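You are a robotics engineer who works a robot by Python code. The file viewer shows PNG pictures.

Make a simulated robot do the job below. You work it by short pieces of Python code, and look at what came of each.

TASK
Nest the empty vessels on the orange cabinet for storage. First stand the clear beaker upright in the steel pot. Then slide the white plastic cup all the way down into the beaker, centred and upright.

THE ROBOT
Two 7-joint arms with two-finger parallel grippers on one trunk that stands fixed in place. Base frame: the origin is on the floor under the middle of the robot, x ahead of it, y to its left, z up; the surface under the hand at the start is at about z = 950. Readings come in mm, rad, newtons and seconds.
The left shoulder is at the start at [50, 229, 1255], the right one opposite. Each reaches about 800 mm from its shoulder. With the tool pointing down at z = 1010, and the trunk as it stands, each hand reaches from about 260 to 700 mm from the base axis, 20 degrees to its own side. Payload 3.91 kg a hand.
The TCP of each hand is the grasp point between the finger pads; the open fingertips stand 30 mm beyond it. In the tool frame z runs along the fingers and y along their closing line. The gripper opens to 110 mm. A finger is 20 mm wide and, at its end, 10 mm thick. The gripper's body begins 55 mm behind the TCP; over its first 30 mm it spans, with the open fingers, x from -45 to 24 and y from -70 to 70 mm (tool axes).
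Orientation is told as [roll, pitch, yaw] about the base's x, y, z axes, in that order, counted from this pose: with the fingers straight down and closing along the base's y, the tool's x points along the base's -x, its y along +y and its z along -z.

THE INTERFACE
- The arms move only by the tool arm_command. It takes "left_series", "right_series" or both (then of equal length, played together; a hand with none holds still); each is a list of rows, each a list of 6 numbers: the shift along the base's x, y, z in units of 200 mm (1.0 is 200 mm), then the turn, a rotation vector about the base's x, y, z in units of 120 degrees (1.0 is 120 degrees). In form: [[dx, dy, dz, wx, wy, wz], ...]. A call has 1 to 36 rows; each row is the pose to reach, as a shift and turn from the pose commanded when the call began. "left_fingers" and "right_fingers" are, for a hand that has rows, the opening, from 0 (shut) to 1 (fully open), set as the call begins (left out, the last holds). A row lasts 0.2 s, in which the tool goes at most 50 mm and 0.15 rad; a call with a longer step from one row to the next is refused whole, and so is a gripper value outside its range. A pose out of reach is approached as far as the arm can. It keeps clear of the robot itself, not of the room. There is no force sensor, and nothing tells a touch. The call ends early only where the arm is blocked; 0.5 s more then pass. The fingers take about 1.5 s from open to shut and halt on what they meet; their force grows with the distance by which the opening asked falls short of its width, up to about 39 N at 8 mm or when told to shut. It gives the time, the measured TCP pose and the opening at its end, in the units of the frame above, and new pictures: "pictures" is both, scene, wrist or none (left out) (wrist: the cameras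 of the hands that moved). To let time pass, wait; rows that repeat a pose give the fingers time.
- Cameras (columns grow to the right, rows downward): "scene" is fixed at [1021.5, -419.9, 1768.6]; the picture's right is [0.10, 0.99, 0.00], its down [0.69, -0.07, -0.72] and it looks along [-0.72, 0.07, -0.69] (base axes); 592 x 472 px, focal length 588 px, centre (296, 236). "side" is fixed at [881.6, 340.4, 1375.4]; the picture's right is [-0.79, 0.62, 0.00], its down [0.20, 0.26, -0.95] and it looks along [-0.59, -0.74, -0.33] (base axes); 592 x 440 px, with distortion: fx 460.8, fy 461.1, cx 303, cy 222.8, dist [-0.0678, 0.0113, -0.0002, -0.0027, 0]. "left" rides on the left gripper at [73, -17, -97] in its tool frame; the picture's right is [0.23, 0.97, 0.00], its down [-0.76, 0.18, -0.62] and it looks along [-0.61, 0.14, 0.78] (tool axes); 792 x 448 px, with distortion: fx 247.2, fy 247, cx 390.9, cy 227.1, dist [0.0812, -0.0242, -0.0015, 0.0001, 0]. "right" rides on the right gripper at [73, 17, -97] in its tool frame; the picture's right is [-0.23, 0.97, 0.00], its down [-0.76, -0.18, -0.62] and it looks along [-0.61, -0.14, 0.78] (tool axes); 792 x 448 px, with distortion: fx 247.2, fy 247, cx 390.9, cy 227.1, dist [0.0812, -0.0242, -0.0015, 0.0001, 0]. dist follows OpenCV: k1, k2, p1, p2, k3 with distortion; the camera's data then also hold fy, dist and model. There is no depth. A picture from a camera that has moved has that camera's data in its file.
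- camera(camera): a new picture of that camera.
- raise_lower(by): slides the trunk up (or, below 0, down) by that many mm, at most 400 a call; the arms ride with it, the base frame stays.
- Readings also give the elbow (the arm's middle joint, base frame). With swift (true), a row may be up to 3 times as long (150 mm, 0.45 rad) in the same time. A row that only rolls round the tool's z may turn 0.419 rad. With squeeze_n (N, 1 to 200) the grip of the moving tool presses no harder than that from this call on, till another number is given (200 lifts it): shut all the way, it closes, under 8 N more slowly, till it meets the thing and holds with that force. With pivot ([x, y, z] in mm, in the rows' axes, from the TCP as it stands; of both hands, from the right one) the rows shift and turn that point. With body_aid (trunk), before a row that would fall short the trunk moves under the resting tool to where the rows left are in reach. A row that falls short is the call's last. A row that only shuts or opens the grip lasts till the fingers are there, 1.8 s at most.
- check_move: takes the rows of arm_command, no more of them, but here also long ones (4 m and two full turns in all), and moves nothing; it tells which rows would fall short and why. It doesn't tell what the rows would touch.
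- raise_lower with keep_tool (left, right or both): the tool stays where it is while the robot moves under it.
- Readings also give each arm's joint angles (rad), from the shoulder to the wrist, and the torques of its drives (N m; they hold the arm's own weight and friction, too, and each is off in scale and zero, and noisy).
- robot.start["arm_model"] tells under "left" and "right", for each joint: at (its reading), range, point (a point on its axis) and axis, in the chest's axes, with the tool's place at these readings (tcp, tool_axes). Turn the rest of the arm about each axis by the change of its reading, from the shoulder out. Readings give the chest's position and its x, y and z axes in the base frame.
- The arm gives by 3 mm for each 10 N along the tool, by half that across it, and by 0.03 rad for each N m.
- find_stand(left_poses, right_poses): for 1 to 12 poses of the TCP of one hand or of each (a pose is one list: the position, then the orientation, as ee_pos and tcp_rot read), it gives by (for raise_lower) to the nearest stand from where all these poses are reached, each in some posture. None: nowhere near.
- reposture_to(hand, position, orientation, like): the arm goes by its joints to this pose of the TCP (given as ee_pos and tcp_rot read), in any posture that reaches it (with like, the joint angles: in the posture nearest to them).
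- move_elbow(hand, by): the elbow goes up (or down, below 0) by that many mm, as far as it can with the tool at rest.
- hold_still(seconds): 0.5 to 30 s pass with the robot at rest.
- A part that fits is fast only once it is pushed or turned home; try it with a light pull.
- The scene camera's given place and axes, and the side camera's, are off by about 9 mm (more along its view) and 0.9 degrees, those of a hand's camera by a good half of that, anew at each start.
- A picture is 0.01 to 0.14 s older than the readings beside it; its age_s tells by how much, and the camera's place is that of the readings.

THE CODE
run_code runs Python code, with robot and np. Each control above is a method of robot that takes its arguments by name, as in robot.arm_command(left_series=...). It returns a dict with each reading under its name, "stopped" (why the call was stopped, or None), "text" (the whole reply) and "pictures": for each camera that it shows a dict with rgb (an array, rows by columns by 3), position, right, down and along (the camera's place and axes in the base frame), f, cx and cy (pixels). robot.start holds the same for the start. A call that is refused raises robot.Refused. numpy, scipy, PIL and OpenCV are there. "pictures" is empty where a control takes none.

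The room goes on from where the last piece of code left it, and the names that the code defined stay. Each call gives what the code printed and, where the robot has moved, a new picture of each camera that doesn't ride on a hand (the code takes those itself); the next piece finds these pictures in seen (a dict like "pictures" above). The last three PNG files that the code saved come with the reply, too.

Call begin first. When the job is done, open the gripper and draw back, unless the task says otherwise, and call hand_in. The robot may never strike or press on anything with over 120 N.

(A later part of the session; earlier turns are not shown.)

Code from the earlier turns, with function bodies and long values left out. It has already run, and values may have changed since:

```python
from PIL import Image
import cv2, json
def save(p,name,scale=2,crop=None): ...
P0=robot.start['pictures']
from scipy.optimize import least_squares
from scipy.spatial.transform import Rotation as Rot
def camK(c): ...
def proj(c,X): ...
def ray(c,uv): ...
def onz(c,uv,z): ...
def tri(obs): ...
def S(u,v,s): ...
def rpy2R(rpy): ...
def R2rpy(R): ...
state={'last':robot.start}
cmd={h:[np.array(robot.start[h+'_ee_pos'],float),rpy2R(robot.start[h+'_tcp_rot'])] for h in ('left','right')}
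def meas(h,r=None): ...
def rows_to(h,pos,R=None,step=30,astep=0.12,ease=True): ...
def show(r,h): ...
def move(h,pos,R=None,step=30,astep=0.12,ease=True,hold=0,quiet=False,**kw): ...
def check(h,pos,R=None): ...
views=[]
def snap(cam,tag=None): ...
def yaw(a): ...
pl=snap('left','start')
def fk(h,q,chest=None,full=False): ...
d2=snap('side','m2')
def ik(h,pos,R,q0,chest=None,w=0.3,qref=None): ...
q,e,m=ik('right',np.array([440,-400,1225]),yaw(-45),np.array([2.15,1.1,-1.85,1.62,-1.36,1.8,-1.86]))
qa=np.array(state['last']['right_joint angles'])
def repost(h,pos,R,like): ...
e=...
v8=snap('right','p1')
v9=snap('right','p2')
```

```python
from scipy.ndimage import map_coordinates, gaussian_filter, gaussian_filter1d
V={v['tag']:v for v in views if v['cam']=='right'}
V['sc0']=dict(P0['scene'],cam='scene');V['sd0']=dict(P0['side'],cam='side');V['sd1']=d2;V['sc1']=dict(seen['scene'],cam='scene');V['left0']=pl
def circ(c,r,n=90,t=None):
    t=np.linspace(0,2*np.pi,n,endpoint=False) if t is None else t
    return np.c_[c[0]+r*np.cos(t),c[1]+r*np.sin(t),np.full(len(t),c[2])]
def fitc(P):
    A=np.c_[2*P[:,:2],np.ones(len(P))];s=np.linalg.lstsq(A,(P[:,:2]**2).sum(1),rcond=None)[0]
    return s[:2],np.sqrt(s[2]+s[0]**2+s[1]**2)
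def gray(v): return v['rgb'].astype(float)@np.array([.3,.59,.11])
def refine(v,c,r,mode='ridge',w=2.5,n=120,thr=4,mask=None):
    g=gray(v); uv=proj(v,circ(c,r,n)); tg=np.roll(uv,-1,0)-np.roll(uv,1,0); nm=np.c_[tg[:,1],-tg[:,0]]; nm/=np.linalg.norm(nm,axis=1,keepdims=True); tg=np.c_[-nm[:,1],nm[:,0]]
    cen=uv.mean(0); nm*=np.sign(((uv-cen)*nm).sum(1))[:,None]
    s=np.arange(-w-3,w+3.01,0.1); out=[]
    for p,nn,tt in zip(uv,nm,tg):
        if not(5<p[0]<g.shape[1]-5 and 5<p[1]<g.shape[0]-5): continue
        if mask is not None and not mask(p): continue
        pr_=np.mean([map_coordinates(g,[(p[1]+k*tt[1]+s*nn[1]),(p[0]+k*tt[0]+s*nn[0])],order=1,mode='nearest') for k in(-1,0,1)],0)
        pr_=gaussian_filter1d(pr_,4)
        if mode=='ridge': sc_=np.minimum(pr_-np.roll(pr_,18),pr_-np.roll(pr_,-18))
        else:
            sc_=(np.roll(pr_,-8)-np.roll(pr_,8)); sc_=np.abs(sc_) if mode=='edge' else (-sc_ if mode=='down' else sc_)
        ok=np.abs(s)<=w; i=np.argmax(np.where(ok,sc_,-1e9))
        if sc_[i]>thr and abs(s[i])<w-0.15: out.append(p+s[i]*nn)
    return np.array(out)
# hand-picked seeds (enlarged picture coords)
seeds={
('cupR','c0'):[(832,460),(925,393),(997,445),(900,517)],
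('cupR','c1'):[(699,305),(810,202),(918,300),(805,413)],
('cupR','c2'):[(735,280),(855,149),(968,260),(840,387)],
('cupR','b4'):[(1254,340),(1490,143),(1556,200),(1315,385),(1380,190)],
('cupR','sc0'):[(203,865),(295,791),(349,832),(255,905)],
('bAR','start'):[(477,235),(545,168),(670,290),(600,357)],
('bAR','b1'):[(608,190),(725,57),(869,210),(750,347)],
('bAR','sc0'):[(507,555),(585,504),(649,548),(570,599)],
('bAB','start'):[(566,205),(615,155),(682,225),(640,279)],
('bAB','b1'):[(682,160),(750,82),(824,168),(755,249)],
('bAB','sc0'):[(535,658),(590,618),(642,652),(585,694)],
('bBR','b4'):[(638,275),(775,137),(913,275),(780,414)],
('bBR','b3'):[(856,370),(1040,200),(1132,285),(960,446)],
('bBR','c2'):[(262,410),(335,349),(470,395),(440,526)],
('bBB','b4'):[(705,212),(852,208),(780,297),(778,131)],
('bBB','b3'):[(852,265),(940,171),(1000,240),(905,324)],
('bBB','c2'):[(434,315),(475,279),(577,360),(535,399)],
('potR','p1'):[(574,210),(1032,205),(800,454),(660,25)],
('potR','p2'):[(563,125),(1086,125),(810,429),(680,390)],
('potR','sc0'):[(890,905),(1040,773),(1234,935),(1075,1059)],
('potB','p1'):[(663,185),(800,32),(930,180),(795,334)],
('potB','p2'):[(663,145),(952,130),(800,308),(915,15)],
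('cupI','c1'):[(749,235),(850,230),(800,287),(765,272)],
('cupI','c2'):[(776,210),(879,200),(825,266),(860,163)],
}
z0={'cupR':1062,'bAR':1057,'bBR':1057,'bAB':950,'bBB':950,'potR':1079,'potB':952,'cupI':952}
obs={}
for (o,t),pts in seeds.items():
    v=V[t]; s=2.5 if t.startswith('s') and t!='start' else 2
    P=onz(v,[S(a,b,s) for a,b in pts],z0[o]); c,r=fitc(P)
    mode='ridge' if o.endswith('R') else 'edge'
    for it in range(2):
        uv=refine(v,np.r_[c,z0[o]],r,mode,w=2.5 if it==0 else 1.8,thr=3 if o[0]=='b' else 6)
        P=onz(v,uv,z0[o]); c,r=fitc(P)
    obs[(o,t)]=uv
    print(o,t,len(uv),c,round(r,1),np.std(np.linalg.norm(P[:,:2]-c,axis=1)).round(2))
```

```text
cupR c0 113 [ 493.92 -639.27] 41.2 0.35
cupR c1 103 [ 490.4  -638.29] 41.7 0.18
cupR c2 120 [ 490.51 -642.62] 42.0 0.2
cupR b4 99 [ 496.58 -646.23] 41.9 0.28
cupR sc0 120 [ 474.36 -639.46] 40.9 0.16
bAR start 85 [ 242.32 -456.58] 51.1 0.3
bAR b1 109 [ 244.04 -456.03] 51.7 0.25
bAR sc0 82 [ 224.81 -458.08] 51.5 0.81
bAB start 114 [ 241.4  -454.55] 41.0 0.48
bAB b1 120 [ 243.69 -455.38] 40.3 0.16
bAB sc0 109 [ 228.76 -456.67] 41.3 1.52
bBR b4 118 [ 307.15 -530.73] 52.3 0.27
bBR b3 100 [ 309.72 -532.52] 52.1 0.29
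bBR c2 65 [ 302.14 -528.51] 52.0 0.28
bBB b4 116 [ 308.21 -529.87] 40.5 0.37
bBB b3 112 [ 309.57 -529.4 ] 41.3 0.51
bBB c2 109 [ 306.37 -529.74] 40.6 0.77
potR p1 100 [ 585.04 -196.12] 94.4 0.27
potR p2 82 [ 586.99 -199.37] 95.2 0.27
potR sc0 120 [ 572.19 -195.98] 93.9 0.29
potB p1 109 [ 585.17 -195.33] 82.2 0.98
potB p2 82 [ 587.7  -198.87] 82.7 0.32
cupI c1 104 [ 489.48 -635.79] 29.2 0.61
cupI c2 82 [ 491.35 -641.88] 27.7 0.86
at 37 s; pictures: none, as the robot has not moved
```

```python
more={
('cupR','sd0'):[(388,528),(445,514),(481,521),(425,539)],
('bAR','sd0'):[(707,528),(765,514),(819,529),(760,546)],
('potR','sd0'):[(422,720),(610,641),(745,703),(565,782)],
}
for (o,t),pts in more.items():
    v=V[t]; P=onz(v,[S(a,b,2.5) for a,b in pts],z0[o]); c,r=fitc(P)
    for it in range(2):
        uv=refine(v,np.r_[c,z0[o]],r,'ridge',w=2.5 if it==0 else 1.5,thr=3); P=onz(v,uv,z0[o]); c,r=fitc(P)
    obs[(o,t)]=uv; print(o,t,len(uv),c,r)
pts_obs={
'cornerN':[('sc0',S(563,563,2.5)),('sd0',S(834,608,2.5)),('start',S(514,29,2)),('b2',S(551,126,2)),('b3',S(643,340,2)),('b4',S(495,308,2)),('m',S(309,285,2)),('c2',S(363,470,2))],
'cornerF':[('sc0',S(52,946,2.5)),('sd0',S(394,594,2.5)),('start',S(410,507,2)),('b1',S(603,580,2)),('c0',S(779,511,2)),('c1',S(699,452,2)),('c2',S(993,398,2))],
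'cornerL':[('p1',S(1279,165,2)),('left0',S(795,474,2))],
}
pt0={'cornerN':[132,-475,948],'cornerF':[465,-807,948],'cornerL':[720,100,948]}
def adj(v,x):
    K,d,R,p=camK(v); c=dict(v)
    Rn=Rot.from_rotvec(np.array(x[3:6])/1000).as_matrix()@R
    c['position']=p+R.T@np.array(x[:3]); c['right'],c['down'],c['along']=Rn
    return c
def cres(c,uv,cen,r):
    # signed pixel distance from the projected circle
    P=onz(c,uv,cen[2]); t=np.arctan2(P[:,1]-cen[1],P[:,0]-cen[0])
    for _ in range(3):
        a=proj(c,circ(cen,r,t=t)); b=(proj(c,circ(cen,r,t=t+1e-3))-a)/1e-3
        t=t+np.clip(((uv-a)*b).sum(1)/(b*b).sum(1),-.2,.2)
    a=proj(c,circ(cen,r,t=t)); b=(proj(c,circ(cen,r,t=t+1e-3))-a); b/=np.linalg.norm(b,axis=1,keepdims=True)
    return (uv-a)[:,0]*b[:,1]-(uv-a)[:,1]*b[:,0]
names=['cupx','cupy','cupz','cupr','cupIz','cupIr','Ax','Ay','Bx','By','bz','br','bBz','bBr','px','py','pz','pr','pBz','pBr']
x0=[490,-639,1062,41.5,952,28,243,-456,307,-530,1057,52,950,40.5,585,-197,1079,94.5,952,82]
cams=['right','scene','side','left']
vt=sorted({t for o,t in obs}|{t for l in pts_obs.values() for t,_ in l})
def unpack(x):
    g=dict(zip(names,x)); k=len(names)
    co={c:x[k+6*i:k+6*i+6] for i,c in enumerate(cams)}; k+=24
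    pts={n:x[k+3*i:k+3*i+3] for i,n in enumerate(pt0)}; k+=9
    vo={t:x[k+6*i:k+6*i+6] for i,t in enumerate(vt)}
    return g,co,pts,vo
def circles(g):
    return {'cupR':([g['cupx'],g['cupy'],g['cupz']],g['cupr']),'cupI':([g['cupx'],g['cupy'],g['cupIz']],g['cupIr']),
    'bAR':([g['Ax'],g['Ay'],g['bz']],g['br']),'bAB':([g['Ax'],g['Ay'],g['bBz']],g['bBr']),'bBR':([g['Bx'],g['By'],g['bz']],g['br']),'bBB':([g['Bx'],g['By'],g['bBz']],g['bBr']),
    'potR':([g['px'],g['py'],g['pz']],g['pr']),'potB':([g['px'],g['py'],g['pBz']],g['pBr'])}
def F(x,verbose=False):
    g,co,pts,vo=unpack(x); C=circles(g); res=[]
    cc={t:adj(V[t],co[V[t]['cam']]+vo[t]) for t in vt}
    for (o,t),uv in obs.items():
        e=cres(cc[t],uv[::3],np.array(C[o][0]),C[o][1]); res.append(e/(0.6 if o.endswith('R') else 1.2))
        if verbose: print(o,t,np.median(np.abs(e)).round(2),np.median(e).round(2))
    for n,l in pts_obs.items():
        for t,uv in l:
            e=proj(cc[t],pts[n])[0]-uv; res.append(e/0.6)
            if verbose: print(n,t,e)
    for c in cams:
        s=(3,5.5) if c in('left','right') else (6,10)
        res.append(co[c]/np.repeat(s,3))
    for t in vt: res.append(vo[t]/np.repeat((0.5,1.2) if V[t]['cam'] in('left','right') else (.05,.05),3))
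    res.append([(pts['cornerN'][2]-pts['cornerF'][2])/.3,(pts['cornerN'][2]-pts['cornerL'][2])/.3])
    return np.concatenate(res)
xi=np.r_[x0,np.zeros(24),np.concatenate(list(pt0.values())),np.zeros(6*len(vt))]
import time;t0=time.time()
sol=least_squares(F,xi,loss='soft_l1',max_nfev=25); print(time.time()-t0)
F(sol.x,True); G,CO,PTS,VO=unpack(sol.x)
cov=np.linalg.inv(sol.jac.T@sol.jac); sdv=np.sqrt(np.diag(cov))
for i,n in enumerate(names): print(n,round(G[n],1),round(sdv[i],1))
print(CO,PTS)
```

```text
cupR sd0 113 [ 494.32 -625.06] 34.86791494511572
bAR sd0 89 [ 254.17 -444.22] 45.0050642825056
potR sd0 120 [ 585.99 -196.07] 91.27357360315028
86.97176885604858
cupR c0 0.14 0.1
cupR c1 0.2 0.04
cupR c2 0.19 -0.13
cupR b4 0.17 0.01
cupR sc0 0.04 -0.01
bAR start 0.27 0.14
bAR b1 0.21 -0.06
bAR sc0 0.21 -0.04
bAB start 0.41 -0.41
bAB b1 0.36 0.36
bAB sc0 0.3 0.02
bBR b4 0.18 -0.01
bBR b3 0.26 0.1
bBR c2 0.13 -0.03
bBB b4 0.32 0.27
bBB b3 0.4 -0.39
bBB c2 0.47 -0.01
potR p1 0.19 0.04
potR p2 0.17 0.03
potR sc0 0.15 0.06
potB p1 0.21 -0.07
potB p2 0.21 0.06
cupI c1 0.61 -0.54
cupI c2 0.47 0.45
cupR sd0 0.69 0.69
bAR sd0 0.57 0.57
potR sd0 0.13 -0.04
cornerN sc0 [-0.63  0.01]
cornerN sd0 [-0.08  0.75]
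cornerN start [0.2  0.14]
cornerN b2 [-0.6   0.04]
cornerN b3 [-0.7  -0.57]
cornerN b4 [ 0.5  -0.06]
cornerN m [0.11 0.03]
cornerN c2 [-0.1   0.16]
cornerF sc0 [-0.39  0.72]
cornerF sd0 [ 2.71 -0.82]
cornerF start [-0.1   0.24]
cornerF b1 [ 0.28 -0.01]
cornerF c0 [-1.27 -0.02]
cornerF c1 [ 0.44 -0.04]
cornerF c2 [-0.32 -0.13]
cornerL p1 [ 0.44 -2.88]
cornerL left0 [ 1.87 -0.46]
cupx 487.7 0.6
cupy -638.5 0.6
cupz 1065.4 3.1
cupr 40.3 0.1
cupIz 950.5 3.5
cupIr 28.6 0.3
Ax 242.7 0.5
Ay -458.5 0.5
Bx 305.5 0.5
By -527.9 0.5
bz 1060.2 3.1
br 50.4 0.1
bBz 950.9 3.2
bBr 40.2 0.1
px 584.0 0.7
py -199.2 0.6
pz 1080.9 3.1
pr 92.8 0.3
pBz 956.4 3.7
pBr 80.9 0.4
{'right': array([-2.88, -0.71,  3.12,  2.  ,  2.22, -0.07]), 'scene': array([ 1.21,  3.52, -1.89,  5.83,  1.74, -1.26]), 'side': array([ -2.03,   3.31,  -4.09, -10.04,  -4.07,  -1.81]), 'left': array([-0.67, -1.76, -0.04,  1.41, -1.72,  0.06])} {'cornerN': array([ 134.21, -477.53,  947.74]), 'cornerF': array([ 463.91, -808.46,  947.75]), 'cornerL': array([676.49,  67.12, 947.63])}
at 37 s; pictures: none, as the robot has not moved
```

```python
def cam(v): return adj(v,CO[v['cam']])
def overlay(v,name,curves=(),points=(),scale=4,crop=None,adjust=True):
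    c=cam(v) if adjust else v
    im=np.asarray(v['rgb']).astype(np.uint8); H,W=im.shape[:2]
    crop=crop or (0,0,W,H)
    im=np.array(Image.fromarray(im).crop(crop).resize((int((crop[2]-crop[0])*scale),int((crop[3]-crop[1])*scale)),Image.LANCZOS))
    T=lambda uv:((uv-np.array(crop[:2])+.5)*scale-.5)
    for cv_ in curves:
        for p in T(proj(c,cv_)): cv2.circle(im,(int(round(p[0])),int(round(p[1]))),1,(255,0,0),-1)
    for p in points:
        p=T(proj(c,p))[0]; cv2.drawMarker(im,(int(round(p[0])),int(round(p[1]))),(255,255,0),cv2.MARKER_CROSS,12,1)
    Image.fromarray(im).save(name)
def t2b(v,P): return v['tcp'][0]+np.atleast_2d(P)@v['tcp'][1].T
v=V['p2']; print(v['tcp'])
cs=[[sx*10,sy*yy,30] for sx in(-1,1) for sy in(-1,1) for yy in (54.9,64.9)]
overlay(v,'a.png',points=t2b(v,cs),scale=8,crop=(200,170,340,310))
overlay(V['m'],'b.png',points=t2b(V['m'],cs),scale=8,crop=(480,130,620,270))
print((proj(cam(v),t2b(v,cs))+.5)*2-.5)
save(seen['side'],'c.png',8,(170,120,310,250))
```

```text
(array([ 569.3, -214.9, 1191. ]), array([[ 0.,  1., -0.],
       [ 1., -0., -0.],
       [-0.,  0., -1.]]))
[[ 628.96  442.71]
 [ 599.04  448.35]
 [ 993.25  371.76]
 [1031.96  364.01]
 [ 599.46  388.66]
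 [ 567.05  395.16]
 [ 996.38  303.4 ]
 [1039.09  293.68]]
at 37 s; pictures: a.png, b.png, c.png
```

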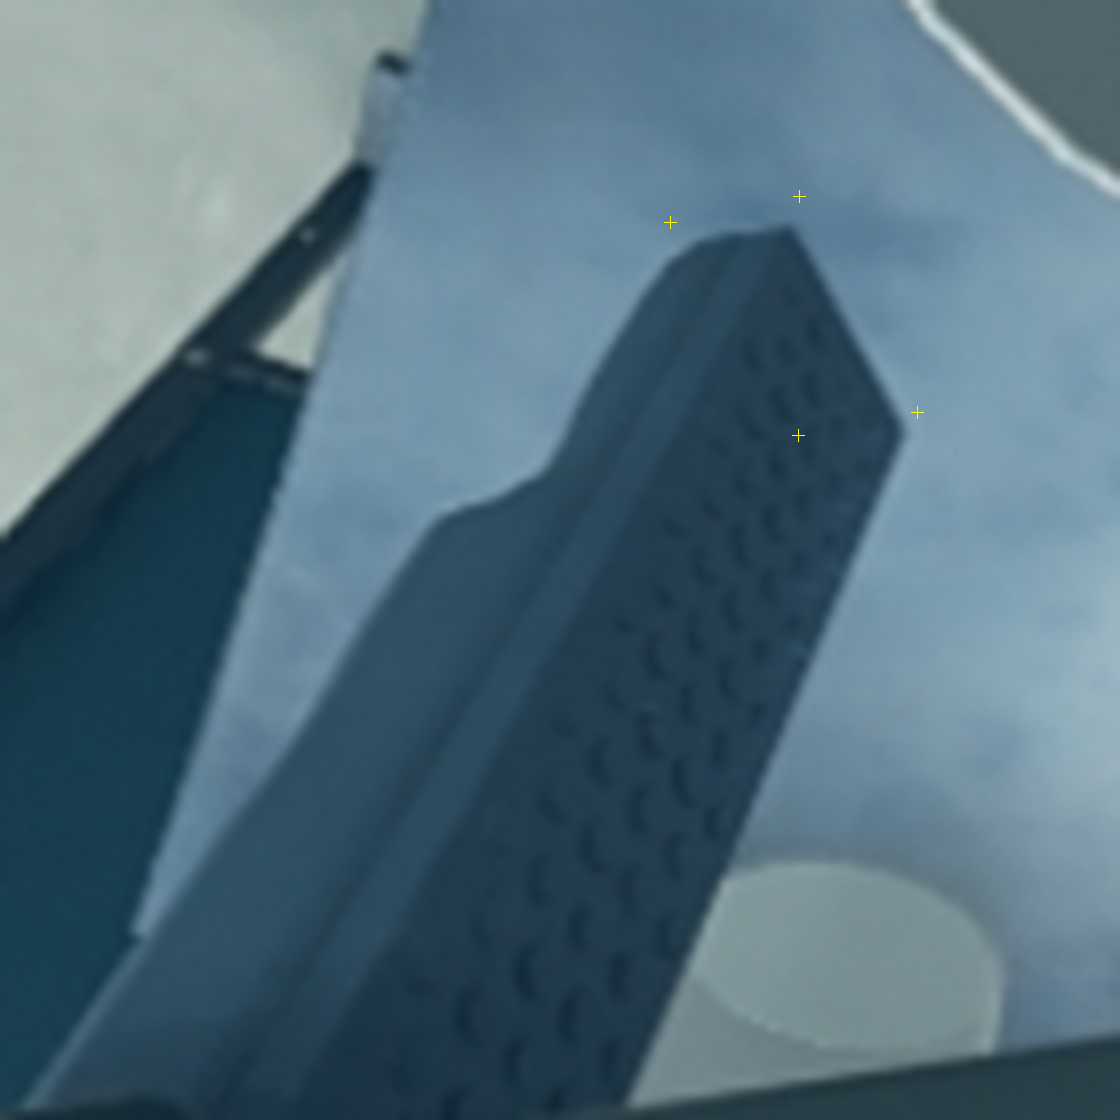

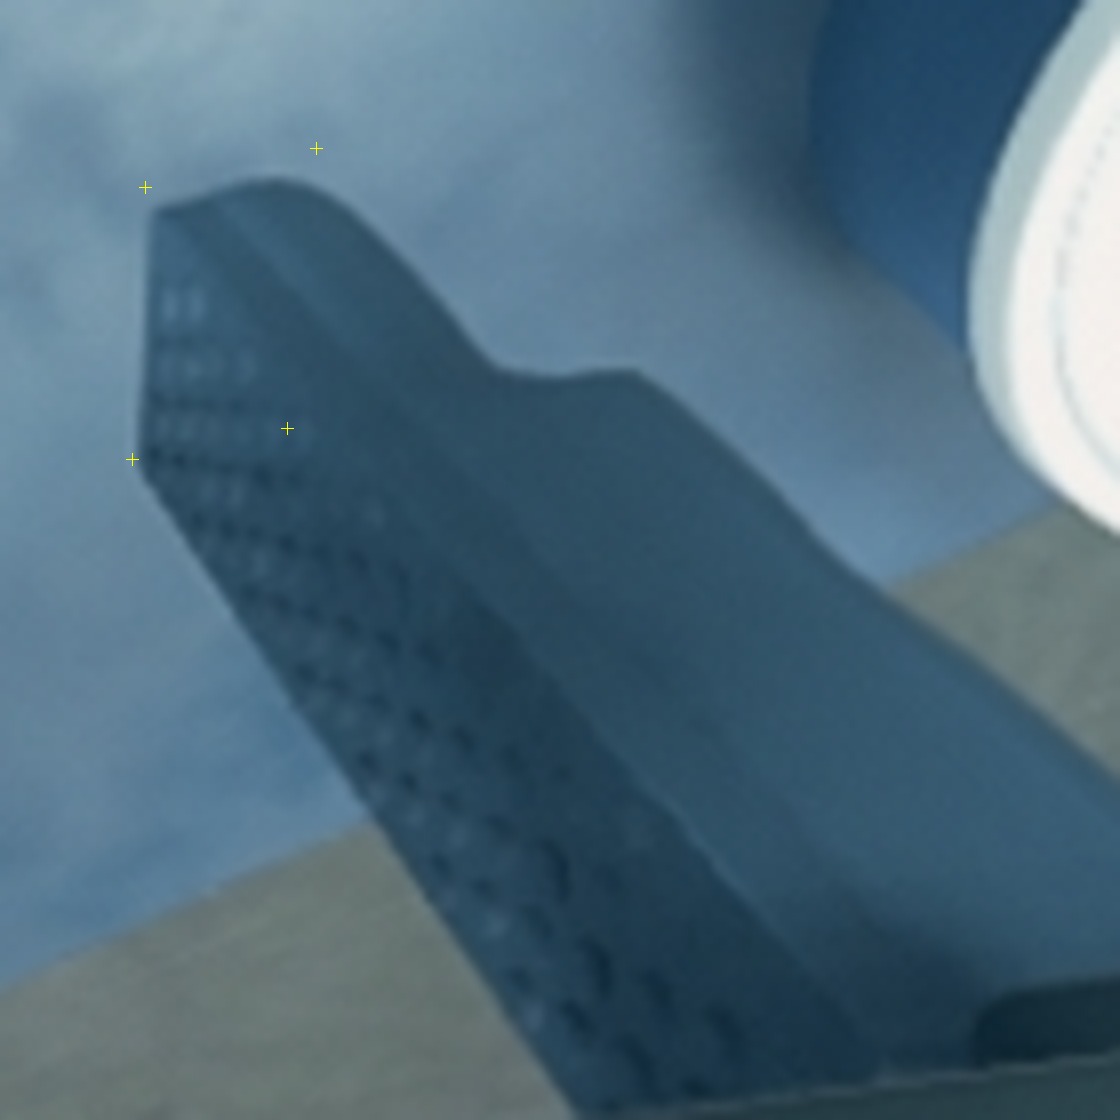

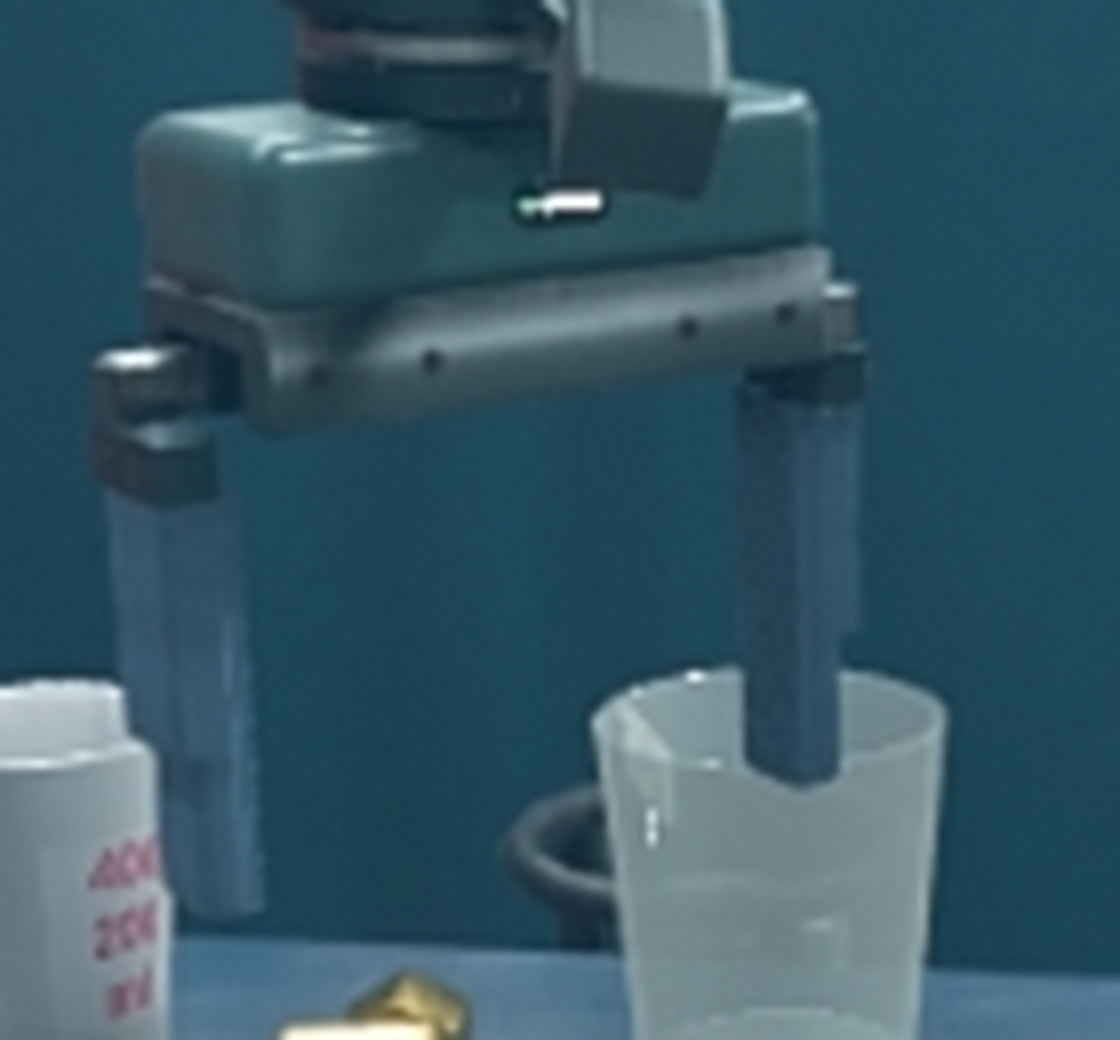

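```python
def Sc(u,v,s,crop): return np.array(S(u,v,s))+np.array(crop[:2])
tipuv=np.array([Sc(793,226,8,(200,170)),Sc(906,431,8,(200,170)),Sc(152,212,8,(480,130)),Sc(138,470,8,(480,130))])
for t in ('p2','m','c1'):
    v=V[t]; c=cam(v)
    def f(x):
        w=x[3]; P=np.array([[w,-54.9,30],[-w,-54.9,30],[w,54.9,30],[-w,54.9,30]])+x[:3]
        return (proj(c,t2b(v,P))-tipuv).ravel()
    s=least_squares(f,[0,0,0,10]); print(t,s.x,s.fun)
```

```text
p2 [-0.76 -0.41 -2.21  9.47] [ 0.04  0.32  0.07  0.22 -0.16 -0.27  0.07 -0.2 ]
m [-0.3  -0.13 -1.63  9.48] [ 0.03  0.37  0.1   0.25 -0.16 -0.31  0.05 -0.24]
c1 [-0.47 -1.57 -2.32  9.48] [ 0.02  0.31  0.08  0.18 -0.16 -0.26  0.07 -0.18]
at 37 s; pictures: none, as the robot has not moved
```

```python
for t in ('start','b1','b2','c1','c2','m','p1','p2'):
    v=V[t];K,d,R,p=camK(v); print(t,(p-v['tcp'][0])@v['tcp'][1],np.round(R@v['tcp'][1],4).ravel()*1000)
r=robot.camera(camera='right'); print(r.keys())
def locate(v,c0,r,mode='ridge',freez=False,freer=False,w=(6,3,1.8),thr=3,mask=None):
    c=dict(cam(v)); cen=np.array(c0,float)
    for ww in w:
        uv=refine(c,cen,r,mode,w=ww,thr=thr,mask=mask)
        def f(x): return cres(c,uv,np.array([x[0],x[1],x[2] if freez else cen[2]]),x[3] if freer else r)
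        s=least_squares(f,np.r_[cen,r],loss='soft_l1',f_scale=0.4)
        cen=np.array([s.x[0],s.x[1],s.x[2] if freez else cen[2]]); r=s.x[3] if freer else r
    return cen,r,len(uv),np.median(np.abs(s.fun)).round(2)
check('right',(305.5,-528,1150),yaw(-50))
r=move('right',(305.5,-528,1150),yaw(-50)); v=snap('right','g0')
print(locate(v,[305.5,-528,1060.2],50.4),locate(v,[305.5,-528,1060.2],50.4,freez=True))
overlay(v,'a.png',[circ([305.5,-528,1060.2],50.4),circ([305.5,-528,950.9],40.2)],scale=2)
```

```text
start [ 72.9   15.8  -97.68] [-227.6  973.8   -0.  -762.6 -178.2 -621.8 -605.5 -141.5  783.2]
b1 [ 73.02  14.87 -96.81] [-227.3  973.8    0.3 -762.1 -177.7 -622.6 -606.3 -141.7  782.5]
b2 [ 72.38  17.68 -98.45] [-227.   973.9    0.6 -761.4 -177.  -623.6 -607.3 -142.   781.7]
c1 [ 71.97  15.92 -97.07] [-227.1  973.9    2.1 -762.  -176.4 -623.1 -606.4 -143.1  782.2]
c2 [ 72.31  17.8  -97.49] [-225.8  974.2   -2.8 -761.9 -178.4 -622.7 -607.1 -138.4  782.5]
m [ 72.22  17.02 -96.4 ] [-226.6  974.    -0.1 -761.8 -177.3 -623.  -606.8 -141.1  782.2]
p1 [ 72.47  15.72 -96.29] [-226.9  973.9   -1.5 -761.4 -178.4 -623.3 -607.3 -140.3  782. ]
p2 [ 71.44  16.84 -97.14] [-226.6  974.     1.3 -763.4 -176.8 -621.3 -604.9 -141.7  783.6]
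dict_keys(['stopped', 'text', 'taken', 'pictures'])
every row is in reach
t 41.4 right [303.7, -528.3, 1149.5] [0.003, 0.002, -0.878] gap 109.8 stopped None chest [-0.2, 0.5, 1253.9]
   q [2.292, 1.752, -1.908, 1.841, -1.587, 1.962, -2.155] elbow [23.3, -535.3, 1226.0] tau [3.86, -8.6, 6.12, 0.6, 0.0, -0.05, 0.04]
(array([ 304.68, -527.89, 1060.2 ]), 50.4, 108, np.float64(0.3)) (array([ 304.65, -527.77, 1060.81]), 50.4, 108, np.float64(0.3))
at 41 s; pictures: scene, side, a.png
```

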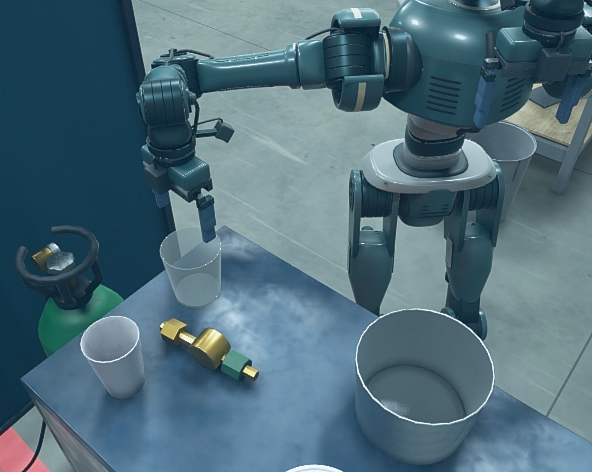

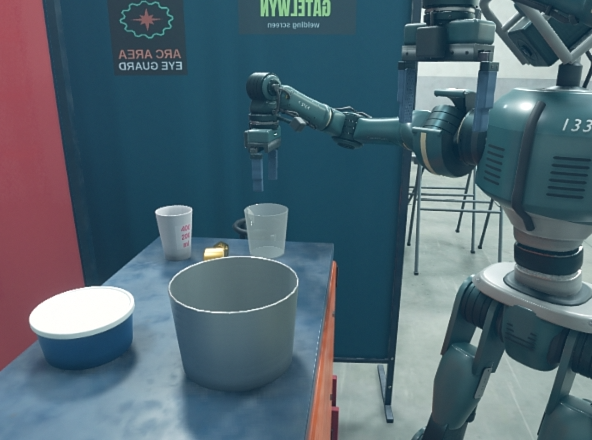

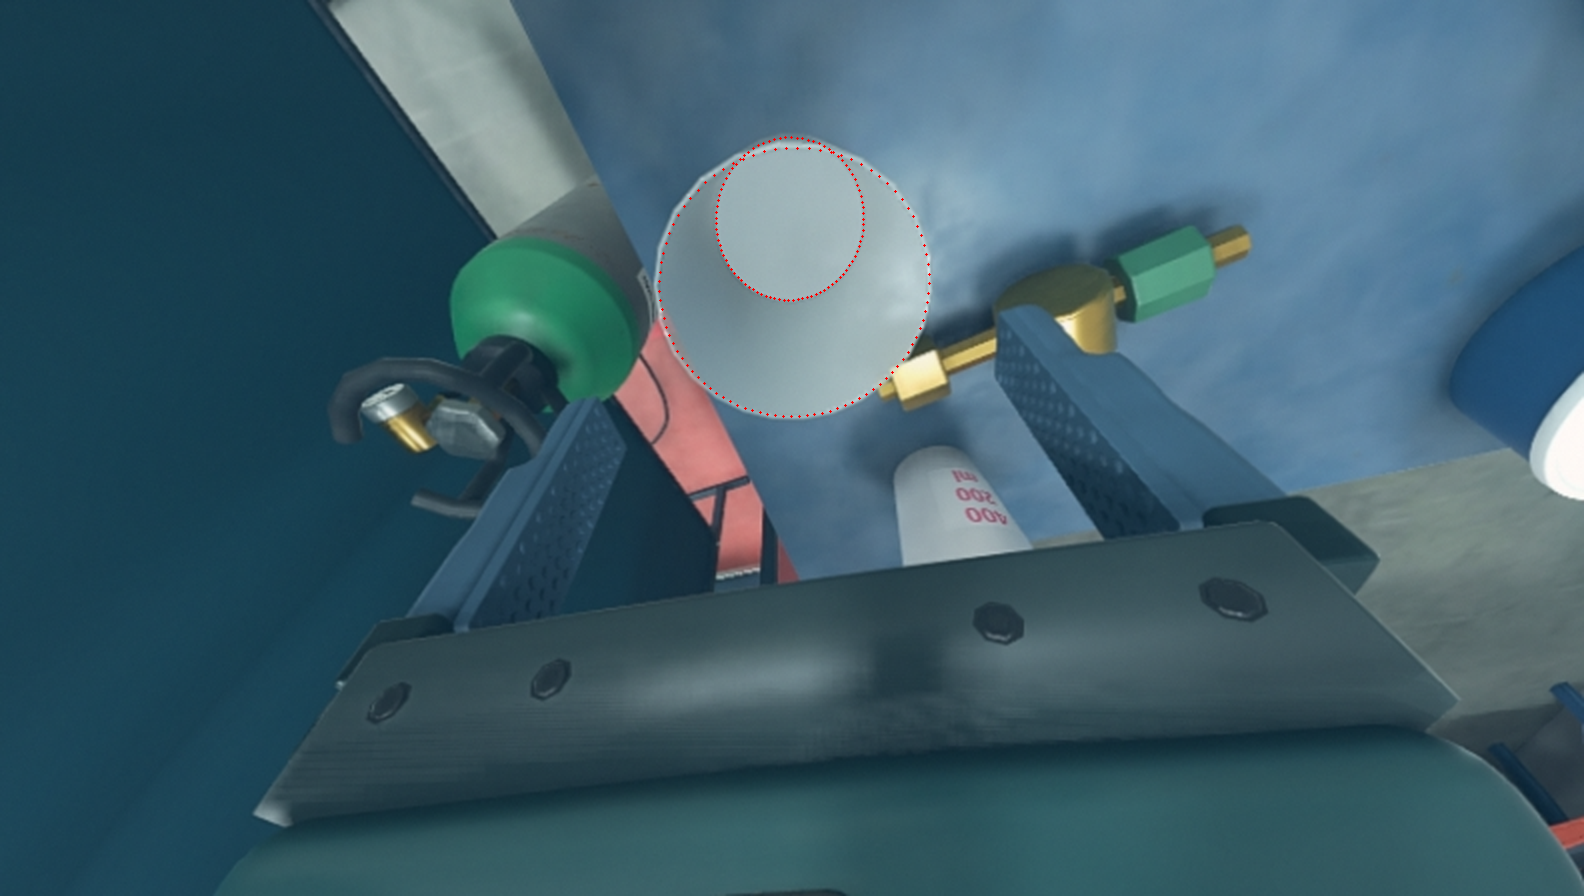

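```python
RV=[v for v in views if v['cam']=='right']
pm=np.mean([(camK(v)[3]-v['tcp'][0])@v['tcp'][1] for v in RV],0); Rm=np.mean([camK(v)[2]@v['tcp'][1] for v in RV],0)
print(pm,Rm*1000)
CT=dict(RV[0]); CT['position']=np.array([72.5,16.6,-97.2])*0+pm; CT['right'],CT['down'],CT['along']=Rm
CT=adj(CT,CO['right'])
def f(x):
    w=x[3]; P=np.array([[w,-54.9,30],[-w,-54.9,30],[w,54.9,30],[-w,54.9,30]])+x[:3]
    return (proj(CT,P)-tipuv).ravel()
s=least_squares(f,[0,0,0,10]); print(s.x,s.fun); tipoff=s.x[:3]
CT['position']=CT['position']-tipoff   # camera in the tool frame, tied to the fingertips
def tview(v):
    c=dict(CT); c['rgb']=v['rgb']; return c
def loc_tool(v,c0,r,freez=True,freer=False,w=(6,3,1.8),thr=3,mask=None,mode='ridge'):
    c=tview(v); cen=np.array(c0,float)
    for ww in w:
        uv=refine(c,cen,r,mode,w=ww,thr=thr,mask=mask)
        def f(x): return cres(c,uv,np.array([x[0],x[1],x[2] if freez else cen[2]]),x[3] if freer else r)
        s=least_squares(f,np.r_[cen,r],loss='soft_l1',f_scale=0.4)
        cen=np.array([s.x[0],s.x[1],s.x[2] if freez else cen[2]]); r=s.x[3] if freer else r
    return cen,r,len(uv),np.median(np.abs(s.fun)).round(2)
print(loc_tool(v,[0,0,91],50.4))
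r=move('right',(305.5,-528,1100),yaw(-50),step=15); v=snap('right','g1')
L=loc_tool(v,[0,0,41],50.4); print(L)
overlay(tview(v),'a.png',[circ(L[0],50.4)],scale=2,adjust=False)
```

```text
[ 72.26  16.75 -97.44] [[-227.11  973.87   -0.26]
 [-761.98 -177.87 -622.69]
 [-606.46 -141.22  782.47]]
[-0.2  -0.4  -2.63  9.48] [ 0.04  0.43  0.11  0.31 -0.18 -0.36  0.05 -0.29]
(array([-1.05,  0.35, 91.56]), 50.4, 106, np.float64(0.29))
t 43.0 right [306.3, -527.8, 1100.0] [0.004, -0.001, -0.87] gap 109.8 stopped None chest [-0.3, 0.5, 1253.9]
   q [2.204, 1.794, -1.972, 1.868, -1.634, 1.817, -2.178] elbow [14.6, -534.8, 1217.5] tau [3.53, -7.76, 6.23, 0.93, 0.02, -0.13, 0.02]
(array([ 0.65,  0.53, 41.74]), 50.4, 97, np.float64(0.27))
at 43 s; pictures: scene, side, a.png
```

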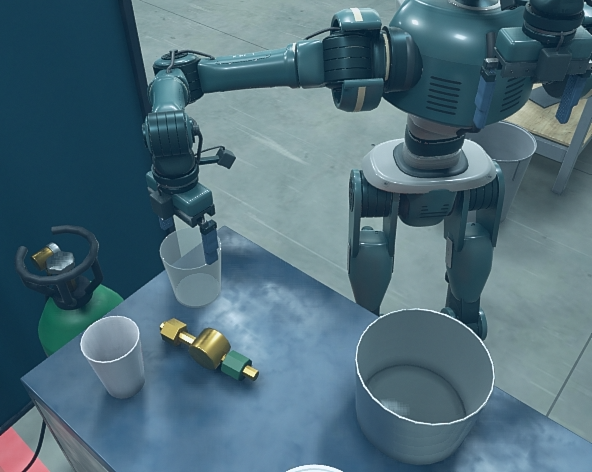

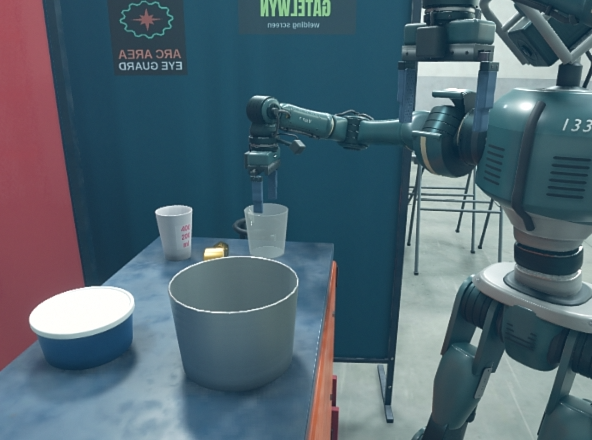

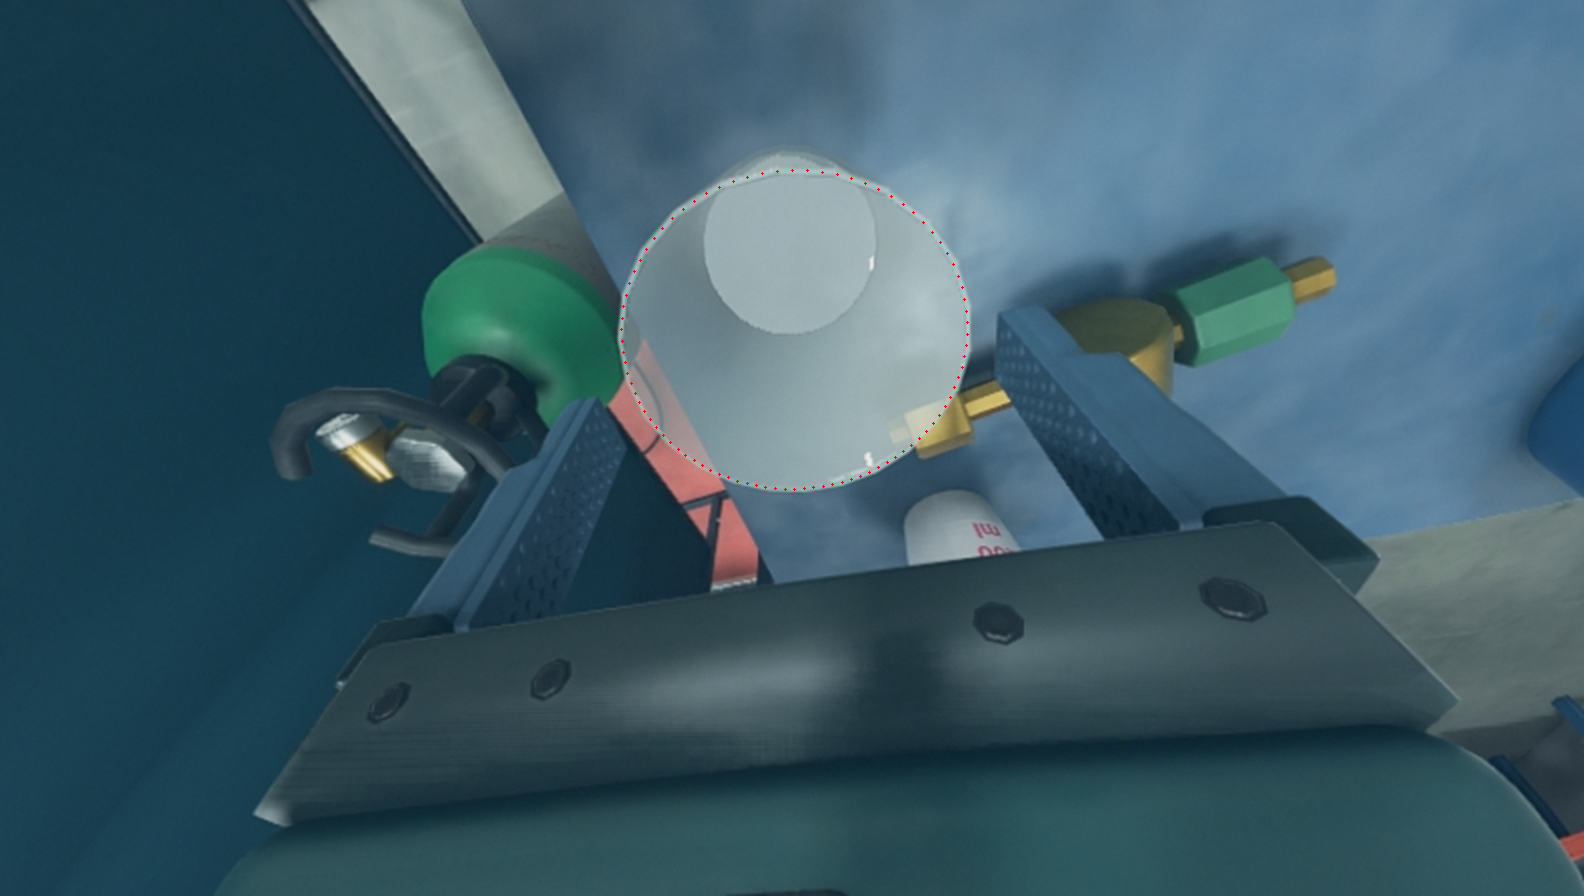

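```python
r=move('right',(305.5,-527.6,1080),step=6); v=snap('right','g2')
L=loc_tool(v,[0,0,21.7],50.4); print(L)
assert abs(L[0][1])<2.2 and abs(L[0][0])<3 and L[2]>50
r=move('right',(305.5,-527.6,1058),step=8); v=snap('right','g3')
L=loc_tool(v,[0,0,-0.3],50.4); print(L)
overlay(tview(v),'a.png',[circ(L[0],50.4)],scale=2,adjust=False)
```

```text
t 44.7 right [304.2, -527.4, 1079.8] [0.004, -0.001, -0.87] gap 109.8 stopped None chest [-0.3, 0.5, 1253.9]
   q [2.171, 1.808, -2.002, 1.876, -1.649, 1.756, -2.182] elbow [7.3, -535.6, 1216.8] tau [3.54, -6.43, 6.44, 0.86, -0.03, -0.07, -0.02]
(array([-0.1 ,  0.47, 22.28]), 50.4, 94, np.float64(0.3))
t 46.2 right [306.2, -528.3, 1058.2] [0.004, -0.001, -0.87] gap 109.8 stopped None chest [0.7, 0.1, 1258.1]
   q [2.215, 1.824, -2.114, 1.873, -1.688, 1.693, -2.187] elbow [6.4, -535.2, 1213.2] tau [3.55, -6.95, 6.46, 0.75, -0.06, -0.1, -0.04]
(array([ 0.86, -0.26,  0.43]), 50.4, 94, np.float64(0.29))
at 46 s; pictures: scene, side, a.png
```

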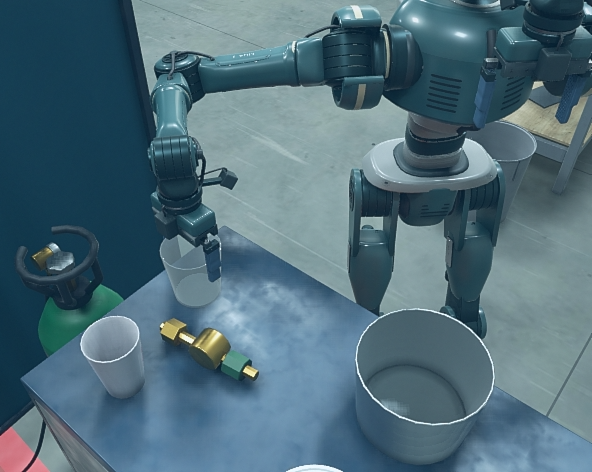

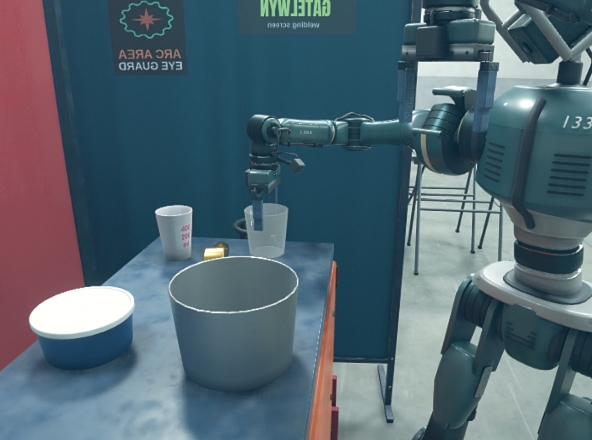

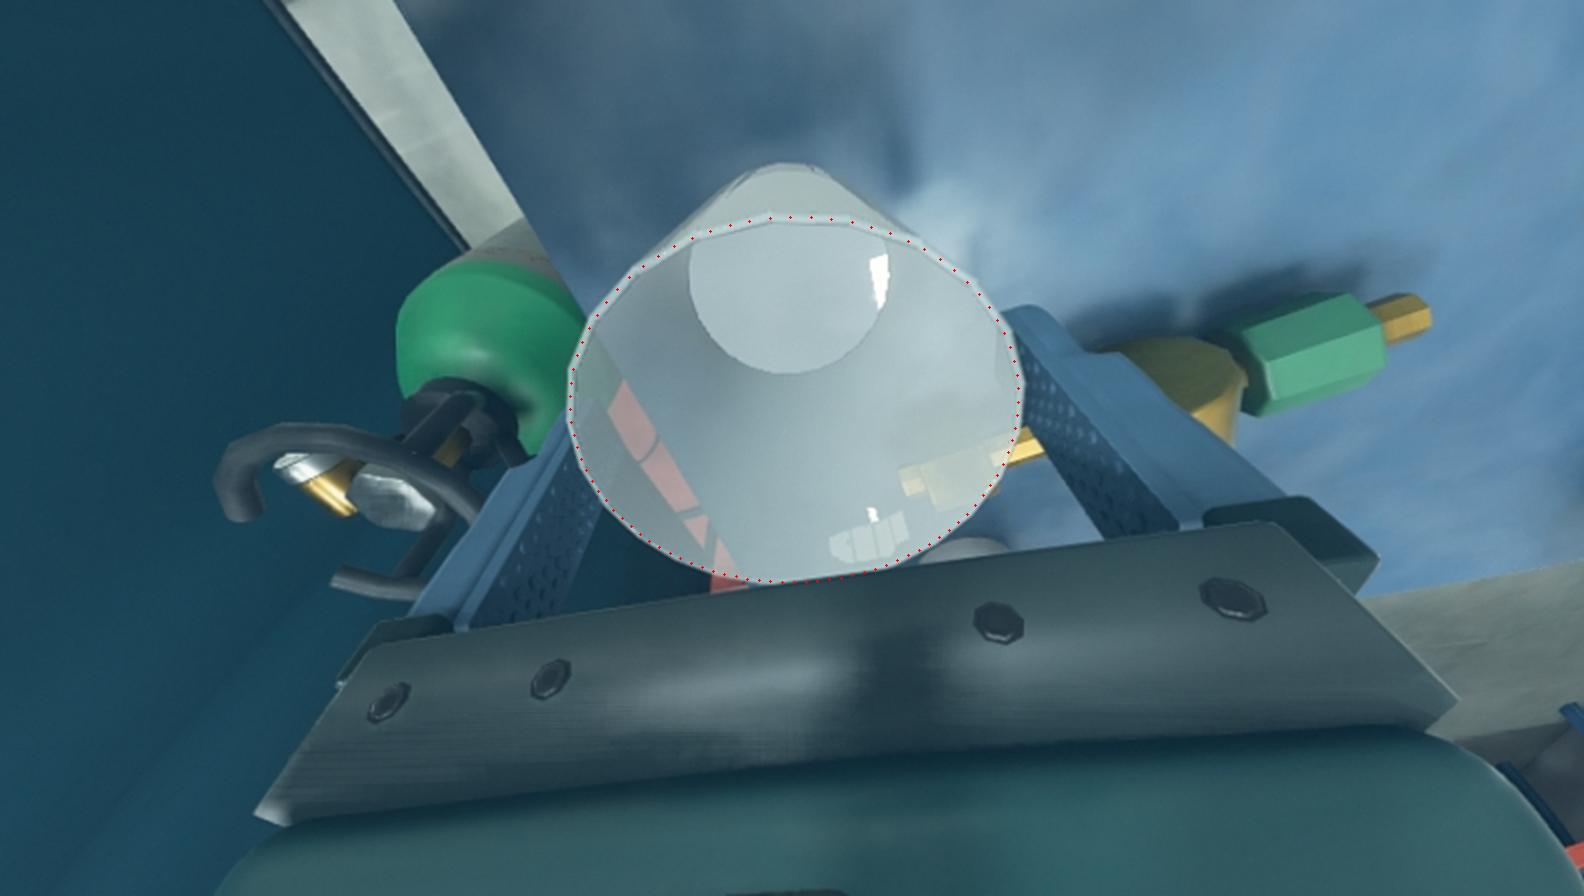

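```python
def grip(h,val,n=6,**kw):
    r=robot.arm_command(**{h+'_series':[[0]*6]*n,h+'_fingers':val},**kw); state['last']=r; show(r,h); return r
r=grip('right',0.82,n=7,squeeze_n=13); v=snap('right','g4'); print(loc_tool(v,[0,0,0.4],50.4))
r=move('right',(305.5,-527.6,1075),step=6,hold=2); v=snap('right','g5')
L=loc_tool(v,[0,0,0.4],50.4); print(L); LB=loc_tool(v,[0,0,109.7],40.2,mode='edge',freez=False); print(LB, loc_tool(V.setdefault('g3',[w for w in views if w['tag']=='g3'][0]),[0,0,109.7],40.2,mode='edge',freez=False))
overlay(tview(v),'a.png',[circ(L[0],50.4),circ(LB[0],40.2)],scale=2,adjust=False)
```

```text
t 48.3 right [306.0, -528.3, 1057.9] [0.004, -0.001, -0.87] gap 97.3 stopped None chest [0.8, 0.1, 1257.7]
   q [2.213, 1.824, -2.112, 1.874, -1.688, 1.693, -2.187] elbow [6.4, -535.2, 1213.2] tau [3.87, -7.19, 6.58, 0.86, 0.03, -0.05, -0.01]
(array([-0.46, -0.74,  2.56]), 50.4, 86, np.float64(0.75))
t 49.8 right [305.4, -528.4, 1075.0] [0.003, -0.001, -0.871] gap 97.3 stopped None chest [0.8, 0.1, 1257.7]
   q [2.217, 1.82, -2.061, 1.878, -1.67, 1.747, -2.185] elbow [9.4, -536.1, 1211.1] tau [3.97, -7.9, 6.53, 0.7, 0.04, -0.05, -0.02]
(array([-0.47, -0.7 ,  2.39]), 50.4, 89, np.float64(0.81))
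(array([  1.36,  -0.27, 109.7 ]), 40.2, 103, np.float64(0.49)) (array([  0.69,  -0.75, 109.7 ]), 40.2, 102, np.float64(0.24))
at 50 s; pictures: scene, side, a.png
```

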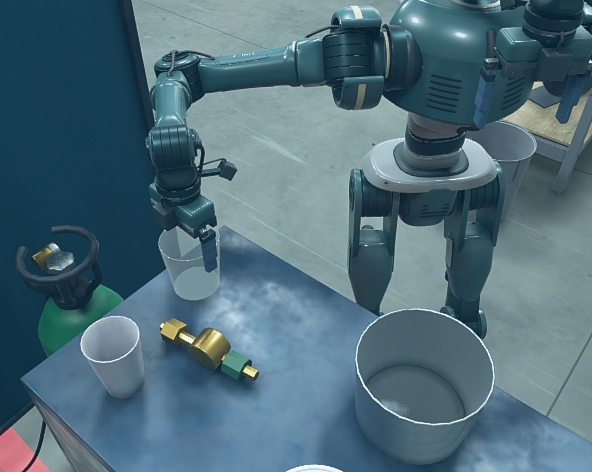

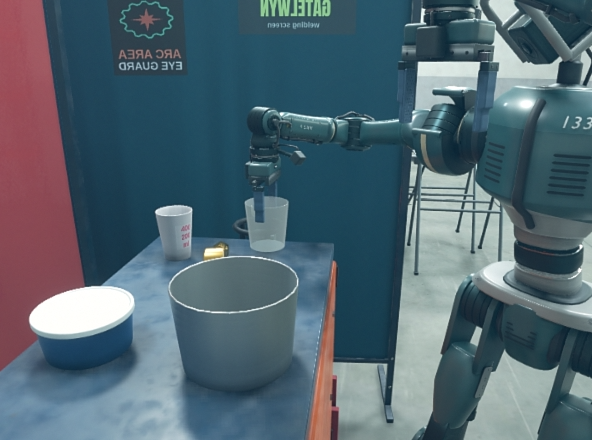

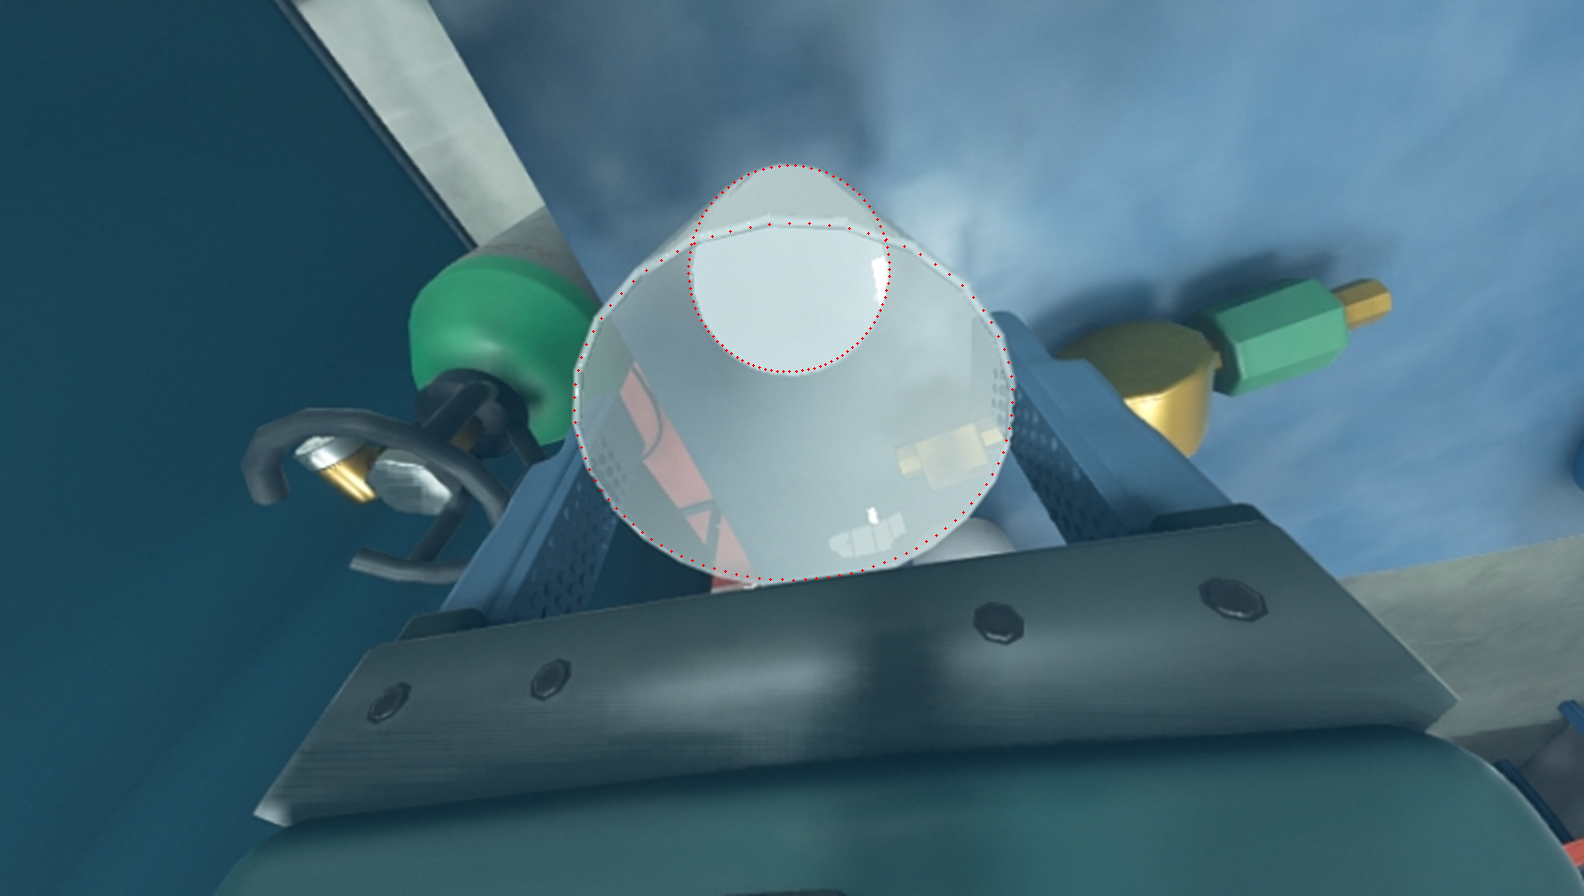

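```python
r=grip('right',0.82,n=4,squeeze_n=8); v=snap('right','g6')
L=loc_tool(v,[0,0,0.4],50.4); print(L); LB=loc_tool(v,[0,0,109.7],40.2,mode='edge',freez=False); print(LB)
def path_rows(h,wps,step=40,astep=0.13):
    p0,R0_=cmd[h]; rows=[]; pa,Ra=p0,R0_
    for pb,Rb in wps:
        pb=np.array(pb,float); Rb=Ra if Rb is None else Rb
        w=Rot.from_matrix(Rb@Ra.T).as_rotvec(); n=max(1,int(np.ceil(max(np.linalg.norm(pb-pa)/step,np.linalg.norm(w)/astep))))
        for i in range(1,n+1):
            p=pa+(pb-pa)*i/n; Rr=Rot.from_rotvec(w*i/n).as_matrix()@Ra
            rows.append(list(np.r_[(p-p0)/200,Rot.from_matrix(Rr@R0_.T).as_rotvec()/(2*np.pi/3)]))
        pa,Ra=pb,Rb
    return rows
rows=path_rows('right',[((305.5,-527.6,1135),None),((420,-400,1220),yaw(-45)),((584,-199,1220),yaw(-40)),((584,-199,1060),None)])
print(robot.check_move(right_series=rows)['text'])
overlay(tview(v),'a.png',[circ([0.8,-0.3,0.4],50.4)],scale=4,crop=(260,60,540,310),adjust=False)
```

```text
t 50.7 right [305.5, -528.4, 1075.0] [0.004, 0.0, -0.869] gap 97.3 stopped None chest [0.8, 0.1, 1257.7]
   q [2.217, 1.82, -2.061, 1.878, -1.67, 1.747, -2.185] elbow [9.4, -536.1, 1211.1] tau [3.91, -7.55, 6.58, 0.81, 0.02, -0.05, -0.01]
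(array([-0.44, -0.74,  2.46]), 50.4, 88, np.float64(0.79))
(array([  1.38,  -0.28, 109.7 ]), 40.2, 102, np.float64(0.52))
every row is in reach
at 51 s; pictures: scene, side, a.png
```

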